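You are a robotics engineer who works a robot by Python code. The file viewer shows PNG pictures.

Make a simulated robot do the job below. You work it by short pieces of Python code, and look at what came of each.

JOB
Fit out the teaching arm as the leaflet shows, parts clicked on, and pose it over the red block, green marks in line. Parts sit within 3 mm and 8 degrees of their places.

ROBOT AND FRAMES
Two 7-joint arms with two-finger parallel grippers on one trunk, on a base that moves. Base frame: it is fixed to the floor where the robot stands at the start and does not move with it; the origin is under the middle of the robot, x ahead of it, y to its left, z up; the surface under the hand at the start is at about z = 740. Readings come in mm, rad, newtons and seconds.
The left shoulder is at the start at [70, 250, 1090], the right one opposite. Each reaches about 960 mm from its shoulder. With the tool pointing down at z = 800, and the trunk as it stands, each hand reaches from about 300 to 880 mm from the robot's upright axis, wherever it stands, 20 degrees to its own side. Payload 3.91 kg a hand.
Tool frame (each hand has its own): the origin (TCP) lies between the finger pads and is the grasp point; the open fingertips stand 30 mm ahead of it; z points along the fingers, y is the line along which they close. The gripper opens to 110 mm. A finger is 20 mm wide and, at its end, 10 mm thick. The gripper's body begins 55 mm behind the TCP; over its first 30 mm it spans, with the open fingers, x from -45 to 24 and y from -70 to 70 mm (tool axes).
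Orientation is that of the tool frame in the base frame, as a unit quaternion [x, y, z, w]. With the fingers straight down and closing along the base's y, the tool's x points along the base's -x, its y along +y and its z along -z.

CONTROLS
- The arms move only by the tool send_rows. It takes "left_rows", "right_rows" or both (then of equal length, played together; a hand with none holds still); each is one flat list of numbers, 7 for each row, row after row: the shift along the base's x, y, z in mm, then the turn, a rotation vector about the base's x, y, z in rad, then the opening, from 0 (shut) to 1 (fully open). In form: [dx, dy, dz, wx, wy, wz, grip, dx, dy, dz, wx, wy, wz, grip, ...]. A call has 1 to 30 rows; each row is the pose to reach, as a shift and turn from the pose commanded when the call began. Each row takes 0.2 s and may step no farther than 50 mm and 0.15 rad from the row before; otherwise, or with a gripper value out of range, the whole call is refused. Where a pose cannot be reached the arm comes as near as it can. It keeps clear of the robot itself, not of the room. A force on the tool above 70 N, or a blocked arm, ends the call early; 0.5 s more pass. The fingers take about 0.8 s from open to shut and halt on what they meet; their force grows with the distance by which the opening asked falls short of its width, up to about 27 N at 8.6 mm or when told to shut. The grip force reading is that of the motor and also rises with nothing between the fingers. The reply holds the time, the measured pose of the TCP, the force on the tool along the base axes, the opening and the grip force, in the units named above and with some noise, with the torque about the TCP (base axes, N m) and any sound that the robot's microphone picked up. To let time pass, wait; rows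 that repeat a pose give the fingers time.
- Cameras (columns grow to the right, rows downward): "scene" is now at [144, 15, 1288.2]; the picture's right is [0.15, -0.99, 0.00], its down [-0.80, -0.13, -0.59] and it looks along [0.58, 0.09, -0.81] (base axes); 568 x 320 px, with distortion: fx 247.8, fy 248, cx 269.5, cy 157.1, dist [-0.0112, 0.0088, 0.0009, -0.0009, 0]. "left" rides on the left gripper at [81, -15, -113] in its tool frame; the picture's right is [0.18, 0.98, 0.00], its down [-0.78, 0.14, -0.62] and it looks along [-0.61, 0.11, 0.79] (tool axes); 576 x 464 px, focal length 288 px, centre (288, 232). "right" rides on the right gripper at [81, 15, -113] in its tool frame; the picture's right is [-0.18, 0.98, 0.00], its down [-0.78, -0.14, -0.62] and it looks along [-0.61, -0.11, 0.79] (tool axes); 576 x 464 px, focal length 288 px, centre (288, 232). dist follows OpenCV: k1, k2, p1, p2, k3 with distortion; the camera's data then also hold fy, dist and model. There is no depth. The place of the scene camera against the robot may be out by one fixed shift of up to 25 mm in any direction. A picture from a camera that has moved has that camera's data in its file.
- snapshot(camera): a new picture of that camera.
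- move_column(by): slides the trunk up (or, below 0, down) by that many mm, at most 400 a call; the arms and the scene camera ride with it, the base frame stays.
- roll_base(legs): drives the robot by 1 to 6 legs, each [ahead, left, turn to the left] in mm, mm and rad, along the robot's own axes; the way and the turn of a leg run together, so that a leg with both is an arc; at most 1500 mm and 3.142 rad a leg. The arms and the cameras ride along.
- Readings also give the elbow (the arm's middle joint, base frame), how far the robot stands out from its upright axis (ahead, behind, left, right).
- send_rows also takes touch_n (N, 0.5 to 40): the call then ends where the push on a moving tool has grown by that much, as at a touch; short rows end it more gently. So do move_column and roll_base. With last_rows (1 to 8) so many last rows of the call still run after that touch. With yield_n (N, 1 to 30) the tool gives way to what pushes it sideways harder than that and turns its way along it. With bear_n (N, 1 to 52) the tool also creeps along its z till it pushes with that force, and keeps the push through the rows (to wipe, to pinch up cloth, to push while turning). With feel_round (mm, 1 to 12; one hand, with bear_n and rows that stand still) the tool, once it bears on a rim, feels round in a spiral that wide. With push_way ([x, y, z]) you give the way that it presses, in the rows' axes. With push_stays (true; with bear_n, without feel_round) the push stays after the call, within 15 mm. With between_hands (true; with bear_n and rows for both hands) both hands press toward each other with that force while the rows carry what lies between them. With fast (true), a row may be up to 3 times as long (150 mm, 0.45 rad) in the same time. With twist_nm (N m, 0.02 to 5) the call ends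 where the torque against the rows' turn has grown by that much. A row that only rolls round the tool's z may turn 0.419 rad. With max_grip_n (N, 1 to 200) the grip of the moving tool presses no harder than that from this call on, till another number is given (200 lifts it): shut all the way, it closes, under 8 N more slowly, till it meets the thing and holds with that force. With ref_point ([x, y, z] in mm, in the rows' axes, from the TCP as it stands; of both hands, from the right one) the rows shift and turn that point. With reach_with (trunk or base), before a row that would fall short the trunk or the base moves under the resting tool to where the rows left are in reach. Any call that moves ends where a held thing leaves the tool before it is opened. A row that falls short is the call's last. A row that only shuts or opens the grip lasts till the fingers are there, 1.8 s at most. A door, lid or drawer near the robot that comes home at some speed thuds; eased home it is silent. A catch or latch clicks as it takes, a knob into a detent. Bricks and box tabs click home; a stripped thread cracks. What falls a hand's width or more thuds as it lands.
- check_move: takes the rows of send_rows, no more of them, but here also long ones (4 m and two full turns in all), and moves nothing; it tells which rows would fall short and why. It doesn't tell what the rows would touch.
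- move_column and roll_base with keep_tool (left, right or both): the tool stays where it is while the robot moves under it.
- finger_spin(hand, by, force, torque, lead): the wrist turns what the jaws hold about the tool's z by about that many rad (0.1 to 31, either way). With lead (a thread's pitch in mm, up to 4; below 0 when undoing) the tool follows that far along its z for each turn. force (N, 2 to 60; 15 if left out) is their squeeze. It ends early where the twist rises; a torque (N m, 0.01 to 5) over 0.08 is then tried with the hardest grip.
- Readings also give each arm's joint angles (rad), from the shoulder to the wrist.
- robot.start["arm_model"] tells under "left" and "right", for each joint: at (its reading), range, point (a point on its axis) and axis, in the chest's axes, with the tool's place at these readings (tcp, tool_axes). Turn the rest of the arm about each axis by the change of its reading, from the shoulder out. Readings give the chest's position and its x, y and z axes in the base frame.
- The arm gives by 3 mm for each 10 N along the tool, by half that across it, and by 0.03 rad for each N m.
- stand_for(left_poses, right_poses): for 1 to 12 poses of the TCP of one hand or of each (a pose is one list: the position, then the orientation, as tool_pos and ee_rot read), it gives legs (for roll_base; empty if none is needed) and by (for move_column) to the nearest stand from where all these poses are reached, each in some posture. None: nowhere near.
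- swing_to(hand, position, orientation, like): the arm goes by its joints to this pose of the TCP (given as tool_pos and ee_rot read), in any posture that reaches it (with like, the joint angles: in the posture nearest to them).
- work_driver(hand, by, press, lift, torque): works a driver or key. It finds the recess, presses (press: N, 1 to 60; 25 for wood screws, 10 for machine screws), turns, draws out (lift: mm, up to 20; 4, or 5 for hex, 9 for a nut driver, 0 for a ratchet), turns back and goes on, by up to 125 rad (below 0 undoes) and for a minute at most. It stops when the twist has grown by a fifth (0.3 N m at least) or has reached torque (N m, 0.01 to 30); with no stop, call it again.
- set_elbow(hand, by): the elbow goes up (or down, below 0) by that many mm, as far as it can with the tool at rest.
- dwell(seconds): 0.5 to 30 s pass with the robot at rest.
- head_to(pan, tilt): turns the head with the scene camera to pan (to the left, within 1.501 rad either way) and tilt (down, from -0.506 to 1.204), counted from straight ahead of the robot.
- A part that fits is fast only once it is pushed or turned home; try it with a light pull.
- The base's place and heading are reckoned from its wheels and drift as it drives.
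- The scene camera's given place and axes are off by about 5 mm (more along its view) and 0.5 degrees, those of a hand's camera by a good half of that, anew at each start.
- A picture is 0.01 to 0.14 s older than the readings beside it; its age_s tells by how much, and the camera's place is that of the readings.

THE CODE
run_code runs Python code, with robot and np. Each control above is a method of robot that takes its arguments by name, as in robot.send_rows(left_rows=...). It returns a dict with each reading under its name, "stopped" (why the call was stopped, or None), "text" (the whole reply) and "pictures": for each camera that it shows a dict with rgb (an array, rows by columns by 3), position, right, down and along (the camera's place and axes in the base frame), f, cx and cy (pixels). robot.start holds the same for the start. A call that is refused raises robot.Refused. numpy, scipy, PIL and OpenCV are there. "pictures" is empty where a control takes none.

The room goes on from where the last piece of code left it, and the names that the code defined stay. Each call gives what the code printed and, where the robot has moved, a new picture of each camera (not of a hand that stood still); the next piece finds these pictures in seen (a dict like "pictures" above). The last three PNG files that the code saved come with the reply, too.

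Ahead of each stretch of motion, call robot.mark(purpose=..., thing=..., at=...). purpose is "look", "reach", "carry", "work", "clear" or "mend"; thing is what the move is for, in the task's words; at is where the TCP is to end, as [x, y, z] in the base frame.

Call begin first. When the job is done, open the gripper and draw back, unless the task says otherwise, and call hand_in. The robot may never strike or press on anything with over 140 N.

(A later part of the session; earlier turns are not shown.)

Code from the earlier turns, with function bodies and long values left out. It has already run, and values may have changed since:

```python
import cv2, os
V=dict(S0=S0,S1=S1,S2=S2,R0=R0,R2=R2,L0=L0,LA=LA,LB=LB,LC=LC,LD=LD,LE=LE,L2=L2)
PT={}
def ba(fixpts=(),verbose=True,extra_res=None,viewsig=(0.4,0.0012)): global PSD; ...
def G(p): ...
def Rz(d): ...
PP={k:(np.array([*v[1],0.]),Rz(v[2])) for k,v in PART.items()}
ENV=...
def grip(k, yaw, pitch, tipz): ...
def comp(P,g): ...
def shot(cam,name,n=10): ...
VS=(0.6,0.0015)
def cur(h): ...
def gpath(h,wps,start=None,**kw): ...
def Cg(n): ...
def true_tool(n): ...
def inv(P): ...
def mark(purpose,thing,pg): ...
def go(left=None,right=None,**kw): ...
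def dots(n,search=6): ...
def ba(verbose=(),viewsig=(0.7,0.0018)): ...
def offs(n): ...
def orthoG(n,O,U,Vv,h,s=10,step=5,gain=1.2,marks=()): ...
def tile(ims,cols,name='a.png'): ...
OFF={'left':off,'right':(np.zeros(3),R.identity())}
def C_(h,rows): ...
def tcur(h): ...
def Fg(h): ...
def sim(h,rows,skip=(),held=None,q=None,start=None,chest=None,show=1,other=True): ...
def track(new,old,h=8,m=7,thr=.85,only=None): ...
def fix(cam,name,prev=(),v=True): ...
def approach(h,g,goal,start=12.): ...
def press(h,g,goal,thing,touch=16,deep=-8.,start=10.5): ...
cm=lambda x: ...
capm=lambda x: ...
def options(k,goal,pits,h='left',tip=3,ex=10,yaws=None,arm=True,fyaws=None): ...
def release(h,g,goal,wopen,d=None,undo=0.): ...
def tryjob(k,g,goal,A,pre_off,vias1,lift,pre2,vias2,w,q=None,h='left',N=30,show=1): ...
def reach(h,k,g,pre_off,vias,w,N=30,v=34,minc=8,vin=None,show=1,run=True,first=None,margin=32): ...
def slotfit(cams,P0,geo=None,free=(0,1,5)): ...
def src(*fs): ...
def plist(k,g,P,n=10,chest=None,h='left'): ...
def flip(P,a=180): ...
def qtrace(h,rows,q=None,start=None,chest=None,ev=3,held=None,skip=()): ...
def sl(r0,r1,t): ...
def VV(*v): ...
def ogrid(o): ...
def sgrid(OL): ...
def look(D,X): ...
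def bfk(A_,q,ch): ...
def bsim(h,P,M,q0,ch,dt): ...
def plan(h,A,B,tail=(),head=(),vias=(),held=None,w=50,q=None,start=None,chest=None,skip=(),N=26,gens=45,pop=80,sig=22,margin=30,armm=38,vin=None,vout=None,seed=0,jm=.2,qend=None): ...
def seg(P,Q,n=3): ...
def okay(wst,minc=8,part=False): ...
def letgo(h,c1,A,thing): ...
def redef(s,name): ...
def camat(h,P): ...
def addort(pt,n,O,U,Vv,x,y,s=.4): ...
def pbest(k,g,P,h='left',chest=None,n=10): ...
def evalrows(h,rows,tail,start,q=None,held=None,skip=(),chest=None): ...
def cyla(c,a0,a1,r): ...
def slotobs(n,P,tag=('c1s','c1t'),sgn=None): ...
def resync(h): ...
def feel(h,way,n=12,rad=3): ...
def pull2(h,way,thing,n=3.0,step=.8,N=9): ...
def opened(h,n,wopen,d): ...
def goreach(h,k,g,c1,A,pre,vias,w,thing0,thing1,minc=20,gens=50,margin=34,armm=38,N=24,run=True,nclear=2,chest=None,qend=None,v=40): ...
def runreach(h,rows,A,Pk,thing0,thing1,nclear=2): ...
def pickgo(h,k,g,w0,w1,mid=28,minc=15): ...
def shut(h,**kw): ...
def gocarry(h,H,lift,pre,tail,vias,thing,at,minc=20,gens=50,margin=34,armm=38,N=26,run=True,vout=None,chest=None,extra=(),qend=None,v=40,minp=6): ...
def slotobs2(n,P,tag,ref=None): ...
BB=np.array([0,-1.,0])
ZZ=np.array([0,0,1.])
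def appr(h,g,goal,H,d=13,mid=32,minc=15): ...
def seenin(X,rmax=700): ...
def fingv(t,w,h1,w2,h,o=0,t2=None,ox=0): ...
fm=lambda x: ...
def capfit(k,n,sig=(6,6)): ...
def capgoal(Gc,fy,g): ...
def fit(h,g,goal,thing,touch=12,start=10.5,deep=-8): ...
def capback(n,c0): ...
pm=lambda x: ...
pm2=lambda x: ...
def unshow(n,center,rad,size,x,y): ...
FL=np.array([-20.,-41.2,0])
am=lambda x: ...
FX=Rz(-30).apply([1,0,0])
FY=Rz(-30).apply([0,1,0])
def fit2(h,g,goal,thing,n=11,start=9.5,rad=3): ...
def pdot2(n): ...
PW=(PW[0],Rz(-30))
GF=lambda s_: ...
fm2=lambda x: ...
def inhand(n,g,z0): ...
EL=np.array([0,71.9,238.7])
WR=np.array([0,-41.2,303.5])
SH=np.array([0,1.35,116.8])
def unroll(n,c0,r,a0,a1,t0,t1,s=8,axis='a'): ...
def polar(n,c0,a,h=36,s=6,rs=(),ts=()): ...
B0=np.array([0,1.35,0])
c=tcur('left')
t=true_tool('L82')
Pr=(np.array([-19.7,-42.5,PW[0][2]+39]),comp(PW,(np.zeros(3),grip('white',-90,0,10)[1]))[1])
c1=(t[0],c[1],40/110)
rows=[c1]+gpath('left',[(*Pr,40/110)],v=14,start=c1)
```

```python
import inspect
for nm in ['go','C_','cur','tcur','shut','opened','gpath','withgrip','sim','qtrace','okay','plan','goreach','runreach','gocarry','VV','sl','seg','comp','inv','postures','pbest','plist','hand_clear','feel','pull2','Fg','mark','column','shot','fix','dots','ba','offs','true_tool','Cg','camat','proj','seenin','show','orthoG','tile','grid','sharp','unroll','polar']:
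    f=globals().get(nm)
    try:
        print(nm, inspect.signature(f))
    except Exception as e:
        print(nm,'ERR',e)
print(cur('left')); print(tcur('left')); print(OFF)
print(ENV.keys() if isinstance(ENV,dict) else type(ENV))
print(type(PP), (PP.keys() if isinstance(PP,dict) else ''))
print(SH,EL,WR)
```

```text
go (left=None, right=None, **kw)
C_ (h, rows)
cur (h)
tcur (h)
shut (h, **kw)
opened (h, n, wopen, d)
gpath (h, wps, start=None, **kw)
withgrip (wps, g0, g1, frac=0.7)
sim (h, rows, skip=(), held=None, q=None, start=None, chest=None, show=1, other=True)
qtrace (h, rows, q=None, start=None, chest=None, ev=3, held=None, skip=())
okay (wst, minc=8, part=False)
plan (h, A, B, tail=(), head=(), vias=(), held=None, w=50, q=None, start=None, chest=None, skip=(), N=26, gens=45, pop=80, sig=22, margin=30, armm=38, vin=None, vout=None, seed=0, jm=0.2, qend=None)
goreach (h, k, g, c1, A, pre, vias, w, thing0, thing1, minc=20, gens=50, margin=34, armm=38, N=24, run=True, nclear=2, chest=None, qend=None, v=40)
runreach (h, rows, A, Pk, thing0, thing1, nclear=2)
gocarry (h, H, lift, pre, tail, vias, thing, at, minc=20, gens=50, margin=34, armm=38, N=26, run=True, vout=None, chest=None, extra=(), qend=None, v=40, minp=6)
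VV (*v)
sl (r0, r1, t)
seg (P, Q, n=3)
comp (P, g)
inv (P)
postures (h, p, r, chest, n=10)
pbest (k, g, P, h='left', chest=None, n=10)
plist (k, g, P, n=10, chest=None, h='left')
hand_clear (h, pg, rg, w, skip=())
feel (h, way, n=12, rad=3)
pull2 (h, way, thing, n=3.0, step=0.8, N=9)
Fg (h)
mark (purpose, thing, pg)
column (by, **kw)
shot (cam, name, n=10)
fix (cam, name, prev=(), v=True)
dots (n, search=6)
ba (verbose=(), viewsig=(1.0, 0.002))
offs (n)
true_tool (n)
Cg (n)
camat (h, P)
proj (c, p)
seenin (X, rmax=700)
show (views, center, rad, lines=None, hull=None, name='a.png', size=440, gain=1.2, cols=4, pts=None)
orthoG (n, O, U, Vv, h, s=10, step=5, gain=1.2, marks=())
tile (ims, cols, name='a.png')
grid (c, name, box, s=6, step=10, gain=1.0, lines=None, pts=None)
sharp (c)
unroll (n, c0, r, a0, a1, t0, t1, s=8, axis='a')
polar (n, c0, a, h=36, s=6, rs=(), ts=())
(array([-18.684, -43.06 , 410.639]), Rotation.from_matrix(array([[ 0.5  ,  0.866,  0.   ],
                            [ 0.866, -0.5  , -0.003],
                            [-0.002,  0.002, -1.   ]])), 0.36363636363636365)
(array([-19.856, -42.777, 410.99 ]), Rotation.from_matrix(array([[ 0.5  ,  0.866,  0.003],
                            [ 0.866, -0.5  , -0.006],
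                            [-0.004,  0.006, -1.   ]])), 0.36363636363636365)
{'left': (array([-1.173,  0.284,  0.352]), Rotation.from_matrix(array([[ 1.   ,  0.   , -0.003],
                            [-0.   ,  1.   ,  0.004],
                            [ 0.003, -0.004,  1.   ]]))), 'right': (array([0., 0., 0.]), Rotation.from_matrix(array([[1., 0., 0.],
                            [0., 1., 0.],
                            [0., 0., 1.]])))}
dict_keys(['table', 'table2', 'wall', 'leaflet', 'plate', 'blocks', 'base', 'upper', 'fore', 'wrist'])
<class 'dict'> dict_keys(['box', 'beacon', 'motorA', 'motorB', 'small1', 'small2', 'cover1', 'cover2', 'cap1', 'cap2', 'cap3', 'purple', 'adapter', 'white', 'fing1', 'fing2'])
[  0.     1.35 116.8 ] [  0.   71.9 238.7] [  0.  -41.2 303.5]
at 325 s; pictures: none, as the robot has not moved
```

```python
from PIL import Image
r=robot.snapshot(camera='scene'); p=r['pictures']['scene']; Image.fromarray(p['rgb']).resize((1136,640),Image.LANCZOS).save('s.png')
r=robot.snapshot(camera='left'); p=r['pictures']['left']; Image.fromarray(p['rgb']).resize((1152,928),Image.LANCZOS).save('l.png')
r=robot.snapshot(camera='right'); p=r['pictures']['right']; Image.fromarray(p['rgb']).resize((1152,928),Image.LANCZOS).save('r.png')
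print(r['text'])
for k,v in ENV.items(): print(k, type(v), (v if len(str(v))<600 else str(v)[:600]))
import dis
print([ (k,type(v)) for k,v in PP.items()][:3], PP['white'])
```

```text
taken
table <class 'list'> [('box', array([ 35., 200., -19.]), array([243., 508.,  20.]), array([[1., 0., 0.],
       [0., 1., 0.],
       [0., 0., 1.]]))]
table2 <class 'list'> [('box', array([  20., -830.,  -10.]), array([255., 505.,  30.]), array([[1., 0., 0.],
       [0., 1., 0.],
       [0., 0., 1.]]))]
wall <class 'list'> [('box', array([383.,   0., 300.]), array([ 100., 3000., 1500.]), array([[1., 0., 0.],
       [0., 1., 0.],
       [0., 0., 1.]]))]
leaflet <class 'list'> [('box', array([ 18.933, 457.428, 133.422]), array([211., 152.,   3.]), array([[ 0.051,  0.474, -0.879],
       [-0.999,  0.024, -0.044],
       [ 0.   ,  0.88 ,  0.475]])), ('box', array([ 42. , 456. ,   1.5]), array([ 94. , 210. ,   1.5]), array([[ 0.999, -0.051,  0.   ],
       [ 0.051,  0.999,  0.   ],
       [ 0.   ,  0.   ,  1.   ]])), ('box', array([110., 335., 125.]), array([  8.,   4., 126.]), array([[ 0.994, -0.   , -0.111],
       [ 0.   ,  1.   , -0.   ],
       [ 0.111,  0.   ,  0.994]])), ('box', array([ 82., 335.,  60.]), array([36.,  4., 60.]), array([[1., 0., 0.],
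       [0., 
plate <class 'list'> [('box', array([-11.5, -64. ,   3.2]), array([160.5, 197. ,   3.2]), array([[1., 0., 0.],
       [0., 1., 0.],
       [0., 0., 1.]]))]
blocks <class 'list'> [('cyl', array([  81., -184.,   27.]), array([24., 21.]), array([[1., 0., 0.],
       [0., 1., 0.],
       [0., 0., 1.]])), ('cyl', array([ -22., -199.,   27.]), array([24., 21.]), array([[1., 0., 0.],
       [0., 1., 0.],
       [0., 0., 1.]])), ('cyl', array([-118., -165.,   27.]), array([24., 21.]), array([[1., 0., 0.],
       [0., 1., 0.],
       [0., 0., 1.]]))]
base <class 'list'> [('cyl', array([ 0.,  0., 39.]), array([52., 33.]), array([[1., 0., 0.],
       [0., 1., 0.],
       [0., 0., 1.]])), ('box', array([ 0., 80., 23.]), array([27., 36., 17.]), array([[1., 0., 0.],
       [0., 1., 0.],
       [0., 0., 1.]])), ('cyl', array([ 16.75,   1.3 , 117.5 ]), array([30.  , 16.75]), array([[ 0.,  0.,  1.],
       [ 0.,  1.,  0.],
       [-1.,  0.,  0.]])), ('box', array([16.5,  1.3, 94. ]), array([16.5, 30. , 22. ]), array([[1., 0., 0.],
       [0., 1., 0.],
       [0., 0., 1.]]))]
upper <class 'list'> [('box', array([-15.5,  36.3, 177.5]), array([14.5  , 69.895, 26.   ]), array([[ 1.   ,  0.   ,  0.   ],
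       [ 0.   ,  0.501, -0.866],
       [ 0.   ,  0.866,  0.501]])), ('cyl', array([-15.5,   1.3, 117. ]), array([26. , 14.5]), array([[ 0.,  0.,  1.],
       [ 0.,  1.,  0.],
       [-1.,  0.,  0.]])), ('cyl', array([-16. ,  72.3, 239.2]), array([25., 15.]), array([[ 0.,  0.,  1.],
       [ 0.,  1.,  0.],
       [-1.,  0.,  0.]]))]
fore <class 'list'> [('box', array([ 14.  ,  14.65, 271.  ]), array([13.   , 65.561, 22.   ]), array([[ 1.   ,  0.   ,  0.   ],
       [ 0.   , -0.864, -0.503],
       [ 0.   ,  0.503, -0.864]])), ('cyl', array([ 14. ,  71.3, 238. ]), array([22., 13.]), array([[ 0.,  0.,  1.],
       [ 0.,  1.,  0.],
       [-1.,  0.,  0.]])), ('cyl', array([ 14., -42., 304.]), array([22., 13.]), array([[ 0.,  0.,  1.],
       [ 0.,  1.,  0.],
       [-1.,  0.,  0.]])), ('cyl', array([ 28. ,  72.3, 239.2]), array([13.,  2.]), array([[ 0.,  0.,  1.],
       [ 0.,  1.,  0.],
       [-1.,  0.,  0.]])), ('cyl', array([ 28. , -41.4, 3
wrist <class 'list'> [('cyl', array([-20., -42., 305.]), array([21., 20.]), array([[ 0.,  0.,  1.],
       [ 0.,  1.,  0.],
       [-1.,  0.,  0.]])), ('cyl', array([-20. , -41.2, 328. ]), array([18.5, 25. ]), array([[1., 0., 0.],
       [0., 1., 0.],
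       [0., 0., 1.]]))]
[('box', <class 'tuple'>), ('beacon', <class 'tuple'>), ('motorA', <class 'tuple'>)] (array([-19.582, -42.731, 371.859]), Rotation.from_matrix(array([[ 0.866,  0.5  ,  0.   ],
                            [-0.5  ,  0.866, -0.   ],
                            [-0.   ,  0.   ,  1.   ]])))
at 325 s; pictures: s.png, l.png, r.png
```

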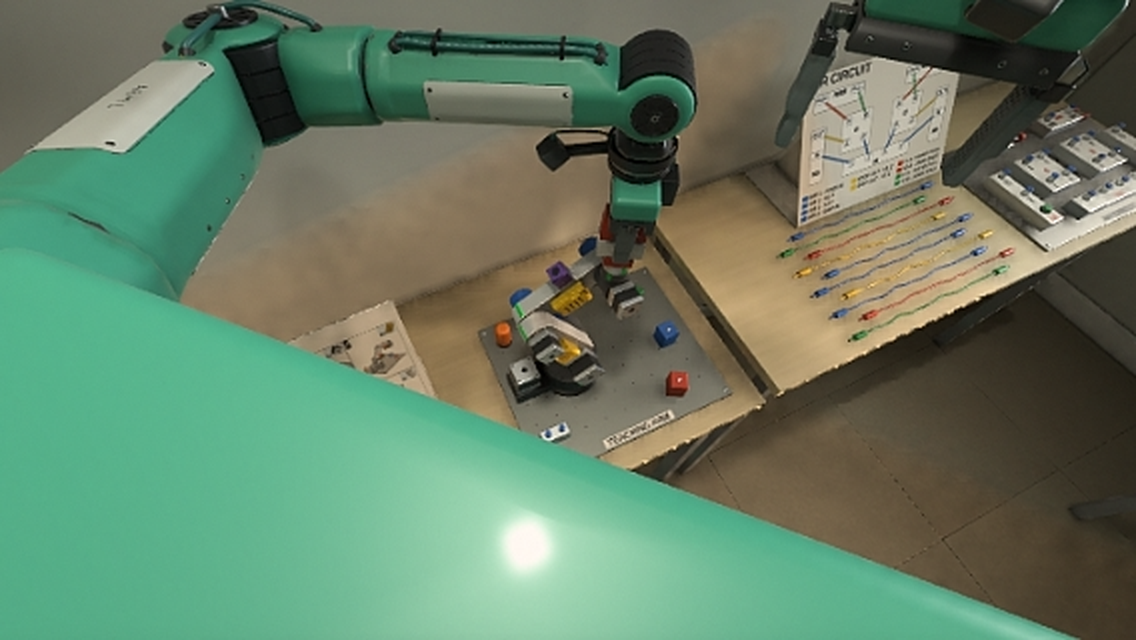

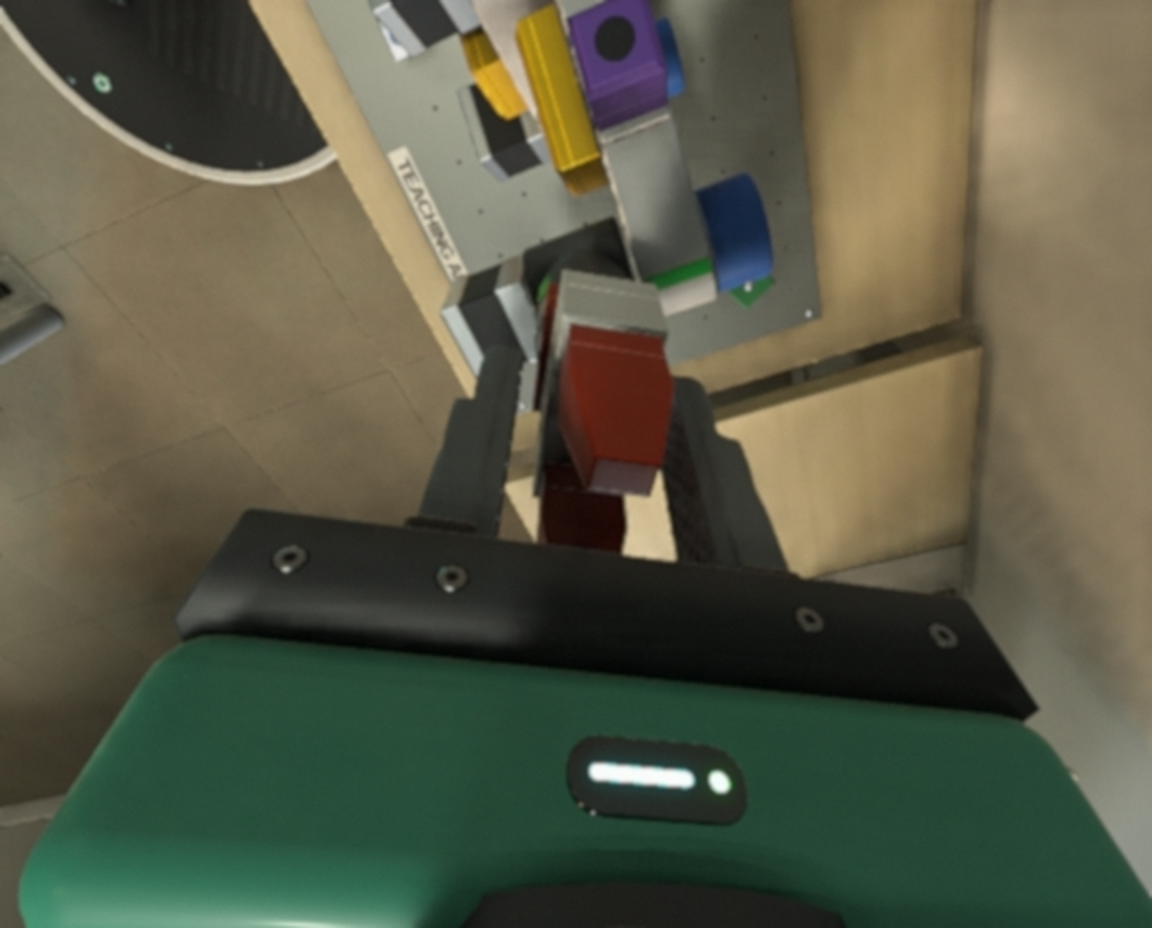

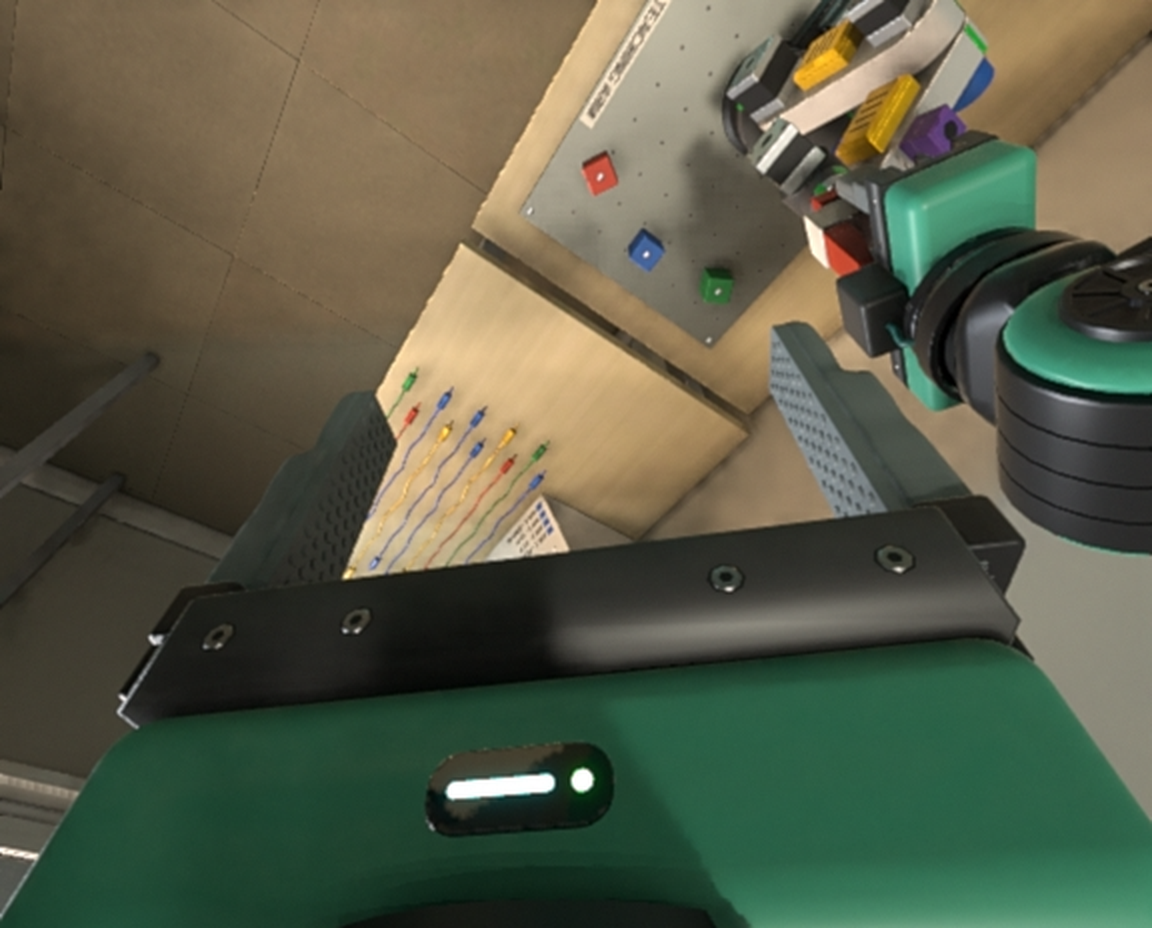

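```python
p0,r0,_=tcur('left')
AX=np.array([-19.7,-42.5,0.])
def rollpose(d):
    R_=Rz(d); return (AX+R_.apply(p0-AX), R_*r0)
angs=[-3,-8,-14,-20,-26,-32,-38,-44,-50,-55,-58.5,-60]
rows=[(*rollpose(d),0.) for d in angs]
chk=sim('left',C_('left',rows),skip=('white','fing1','fing2','adapter'))
print(chk)
```

```text
12 rows body 66.1 other @0 | fing 27.6 wrist @0 | arm 62.6 other @0 | own 229  @0 | joint 0.42 6 @0 | ik -0.1  @0 
   q [ 1.35  0.52 -1.54  1.82  1.37 -1.54 -1.05] elbow [149. 288. 616.]
(array([ 1.347,  0.515, -1.54 ,  1.821,  1.367, -1.536, -1.053]), {'body': (66.1, 'other', 0), 'fing': (27.6, 'wrist', 0), 'arm': (62.6, 'other', 0), 'own': (229, '', 0), 'joint': (0.42, 6, 0), 'ik': (np.float64(-0.1), '', 0)})
at 325 s; pictures: none, as the robot has not moved
```

```python
mark('reach','white gripper body of the teaching arm',p0)
r=shut('left')
print(Fg('left'))
mark('work','flange joint of the teaching arm (green marks)',rollpose(-60)[0])
r=go(left=C_('left',rows),twist_nm=0.6)
print(r['text'] if isinstance(r,dict) else r)
print(tcur('left'),Fg('left'))
```

```text
left G [-20.2 -44.7 411. ] -cmd [-1.5 -1.6  0.3] drot [-3. -2. -3.] F [-0.4 -0.9  0.1] T [ 0.02 -0.02  0.  ] grip 25.1 27.6 t 326.0 
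   q [ 1.29  0.51 -1.47  1.84  1.32 -1.59 -0.  ] elb [146. 290. 599.] chest [-448.1  276.8  694.1]
[-0.419 -0.897  0.1  ]
  >> heard: click, click
left G [-20.6 -41.3 410.1] -cmd [-1.7  1.5 -0.6] drot [-0.  7. -4.] F [-2.9  0.2 -0.1] T [-0.01  0.05  0.09] grip 25.1 26.9 t 328.7 
   q [ 1.34  0.52 -1.53  1.83  1.36 -1.54 -1.04] elb [149. 293. 616.] chest [-448.5  278.6  694.9]
time_s: 328.7
left_tool_pos: [352.7, -245.3, 1151.0]
left_ee_rot: [0.984, -0.175, -0.007, 0.0]
left_wrist_force: [-2.6, 1.2, -0.1]
left_torque: [0.01, 0.05, 0.09]
left_grip_width: 25.1
left_grip_force: 26.9
left_joint angles: [1.34, 0.515, -1.532, 1.831, 1.365, -1.538, -1.045]
left_elbow: [626.5, 11.2, 1357.4]
right_tool_pos: [177.8, -281.0, 1381.7]
right_ee_rot: [0.536, 0.844, 0.002, -0.001]
right_wrist_force: [0.4, 0.5, -0.1]
right_torque: [0.03, 0.0, 0.03]
right_grip_width: 109.8
right_grip_force: 0.1
right_joint angles: [1.587, 0.545, -1.21, 1.958, -1.412, 1.904, -1.698]
right_elbow: [-163.0, -363.4, 1447.0]
left joints allow a turn about the tool's z of: [1.92, -4.189]
trunk travel left (down, up): [-871.0, 69.0]
robot x, y, heading: [60.3, 203.7, -1.131]
stands out: [606.0, 290.0, 496.0, 519.0]
chest position: [59.6, 201.4, 1435.8]
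chest axes: [[0.4257, -0.9048, -0.0039], [0.9048, 0.4257, 0.0003], [0.0013, -0.0037, 1.0]]
head pan, tilt: [0.36, 1.019]
heard: click, click
(array([-20.018, -42.503, 410.99 ]), Rotation.from_matrix(array([[ 1.   , -0.   , -0.004],
                            [-0.001, -1.   , -0.006],
                            [-0.004,  0.006, -1.   ]])), 0.0) [-2.853  0.241 -0.1  ]
at 329 s; pictures: scene, left
```

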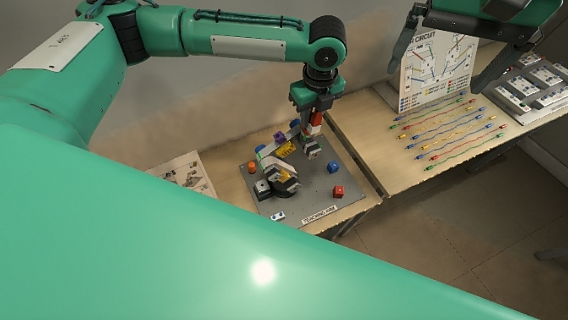

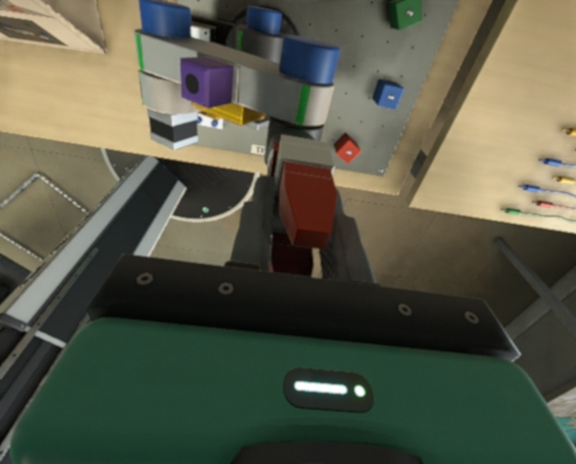

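```python
shot('left','L84')
c=Cg('L84') if False else None
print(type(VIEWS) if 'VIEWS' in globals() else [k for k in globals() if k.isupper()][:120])
```

```text
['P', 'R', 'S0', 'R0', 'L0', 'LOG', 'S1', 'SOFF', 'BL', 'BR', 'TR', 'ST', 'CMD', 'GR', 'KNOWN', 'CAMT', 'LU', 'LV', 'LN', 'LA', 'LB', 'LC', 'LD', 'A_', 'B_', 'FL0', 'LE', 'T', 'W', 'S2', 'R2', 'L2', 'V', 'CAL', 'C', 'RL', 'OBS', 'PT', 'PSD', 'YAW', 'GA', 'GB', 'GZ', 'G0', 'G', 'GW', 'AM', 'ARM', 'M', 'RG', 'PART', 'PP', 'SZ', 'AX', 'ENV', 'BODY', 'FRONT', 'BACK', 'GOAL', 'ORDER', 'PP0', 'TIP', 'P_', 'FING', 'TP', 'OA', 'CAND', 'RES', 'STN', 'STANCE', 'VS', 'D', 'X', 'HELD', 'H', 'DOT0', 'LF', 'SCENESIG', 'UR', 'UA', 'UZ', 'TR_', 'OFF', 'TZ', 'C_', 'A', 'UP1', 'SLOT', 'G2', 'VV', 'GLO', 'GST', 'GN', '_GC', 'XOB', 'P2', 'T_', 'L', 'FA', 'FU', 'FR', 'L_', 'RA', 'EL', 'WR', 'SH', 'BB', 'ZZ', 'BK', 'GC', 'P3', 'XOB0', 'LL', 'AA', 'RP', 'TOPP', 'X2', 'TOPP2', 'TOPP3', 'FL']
at 329 s; pictures: none, as the robot has not moved
```

```python
def avgshot(cam,n=8):
    acc=None
    for i in range(n):
        p=robot.snapshot(camera=cam)['pictures'][cam]
        acc=p['rgb'].astype(float) if acc is None else acc+p['rgb']
    return np.clip(acc/n,0,255).astype(np.uint8),p
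imr,pr=avgshot('right'); ims,ps=avgshot('scene')
a=Image.fromarray(imr).crop((350,10,510,150)).resize((960,840),Image.BICUBIC); a.save('r.png')
b=Image.fromarray(ims).crop((240,90,360,210)).resize((840,840),Image.BICUBIC); b.save('s.png')
iml,pl=avgshot('left'); Image.fromarray(iml).crop((120,0,420,260)).resize((1200,1040),Image.BICUBIC).save('l.png')
print(list(V.keys())[-8:] if isinstance(V,dict) else type(V), type(VS))
```

```text
['L77', 'L78', 'L79', 'L80', 'L81', 'L82', 'L83', 'L84'] <class 'tuple'>
at 329 s; pictures: r.png, s.png, l.png
```

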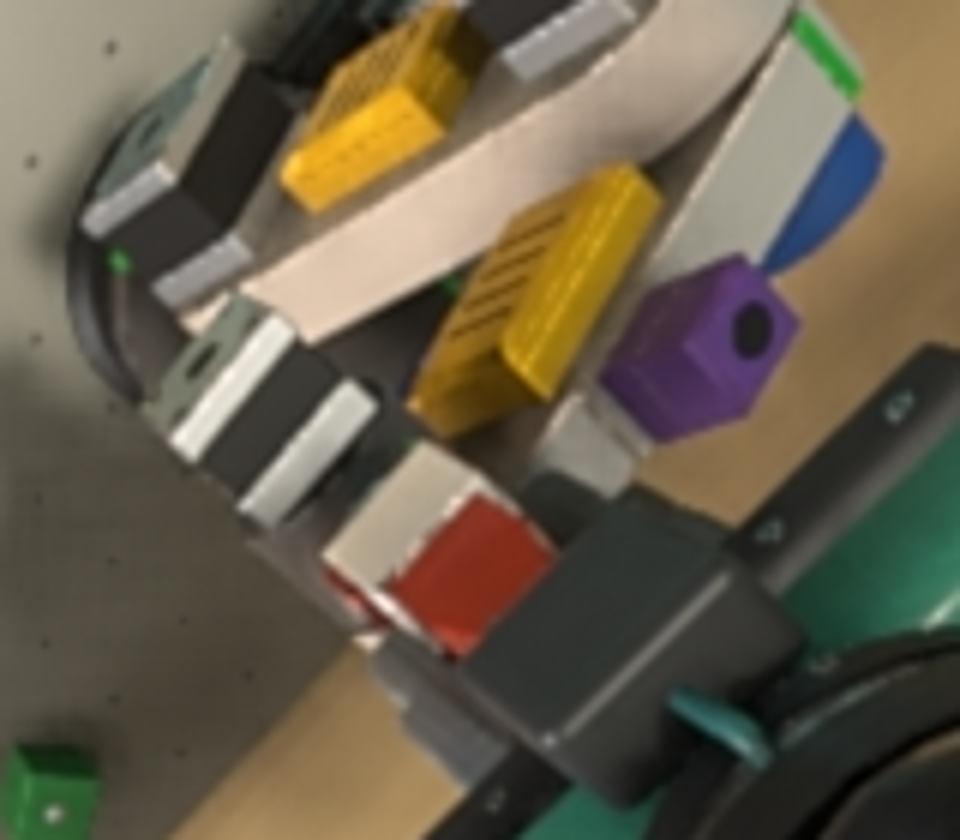

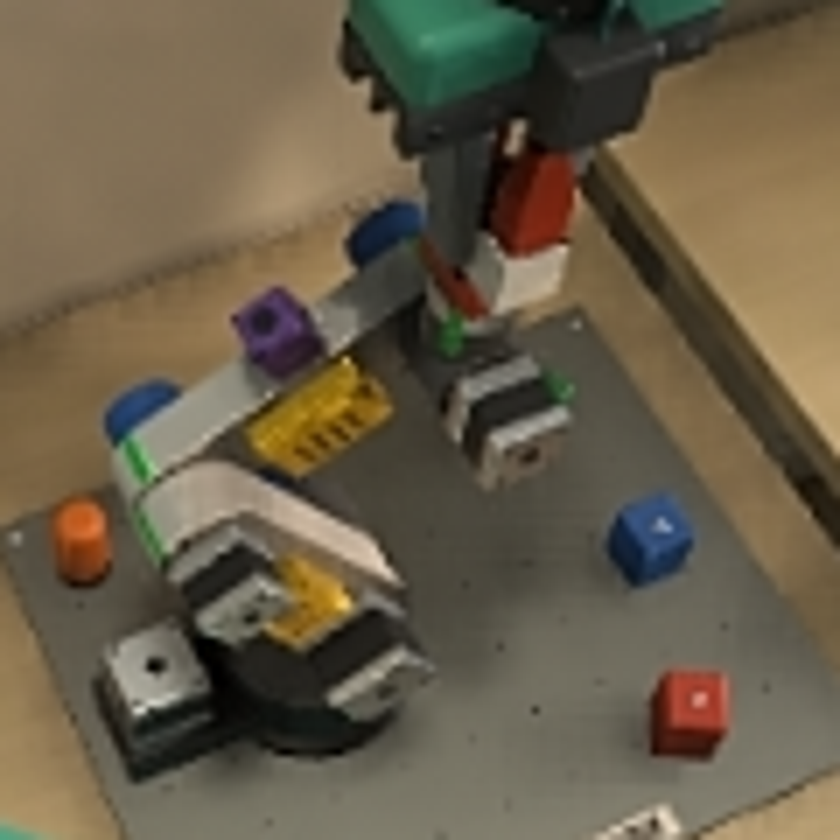

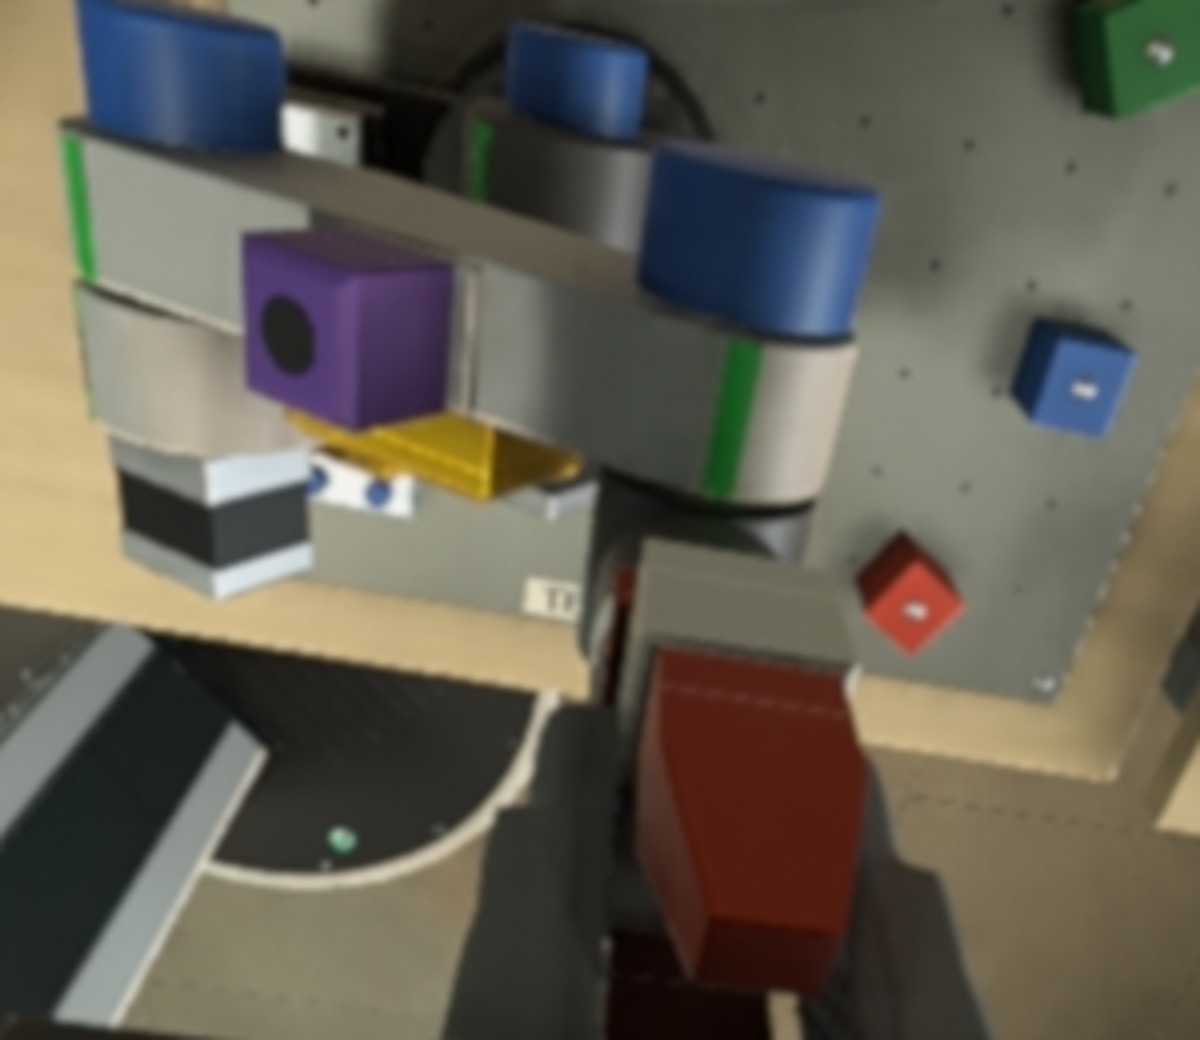

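```python
print(list(V.keys()))
Xc=np.array([19,457,133.])
print(seenin(Xc))
import os,glob
print(sorted(glob.glob('*.png')))
```

```text
['S0', 'S1', 'S2', 'R0', 'R2', 'L0', 'LA', 'LB', 'LC', 'LD', 'LE', 'L2', 'S3', 'R3', 'L3', 'L4', 'L5', 'L6', 'L7', 'S4', 'L8', 'L9', 'L10', 'L11', 'L12', 'L13', 'L14', 'L15', 'L16', 'L17', 'L18', 'L19', 'L20', 'L21', 'L22', 'L23', 'L24', 'L25', 'L26', 'L27', 'L28', 'L29', 'L30', 'L31', 'L32', 'L33', 'L34', 'L35', 'L36', 'L37', 'L38', 'L39', 'L40', 'L41', 'L42', 'L43', 'L44', 'L45', 'L46', 'L47', 'L48', 'L49', 'L50', 'L51', 'L52', 'L53', 'L54', 'L55', 'L56', 'L57', 'L58', 'L59', 'L60', 'L61', 'L62', 'L63', 'L64', 'L65', 'L66', 'L67', 'L68', 'L69', 'L70', 'L71', 'L72', 'L73', 'L74', 'L75', 'L76', 'L77', 'L78', 'L79', 'L80', 'L81', 'L82', 'L83', 'L84']
[('S0', 583), ('S1', 441), ('S2', 630), ('R2', 472), ('L0', 253), ('LB', 152), ('LC', 199), ('LD', 219), ('S3', 672), ('S4', 669)]
['a.png', 'b.png', 'c.png', 'l.png', 'r.png', 's.png', 's2.png']
at 329 s; pictures: none, as the robot has not moved
```

```python
print(V['LB'].keys() if isinstance(V['LB'],dict) else type(V['LB']))
for n,f in (('LB','a.png'),('LC','b.png'),('LD','c.png')):
    im=V[n]['rgb']; Image.fromarray(np.clip(im,0,255).astype(np.uint8)).resize((im.shape[1]*2+400,int(im.shape[0]*(im.shape[1]*2+400)/im.shape[1])),Image.LANCZOS).save(f)
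```

```text
dict_keys(['position', 'right', 'down', 'along', 'f', 'cx', 'cy', 'age_s', 'rgb', 'flt', 'noise', 'spread', 'tcp', 'cam', 'stance'])
at 329 s; pictures: a.png, b.png, c.png
```

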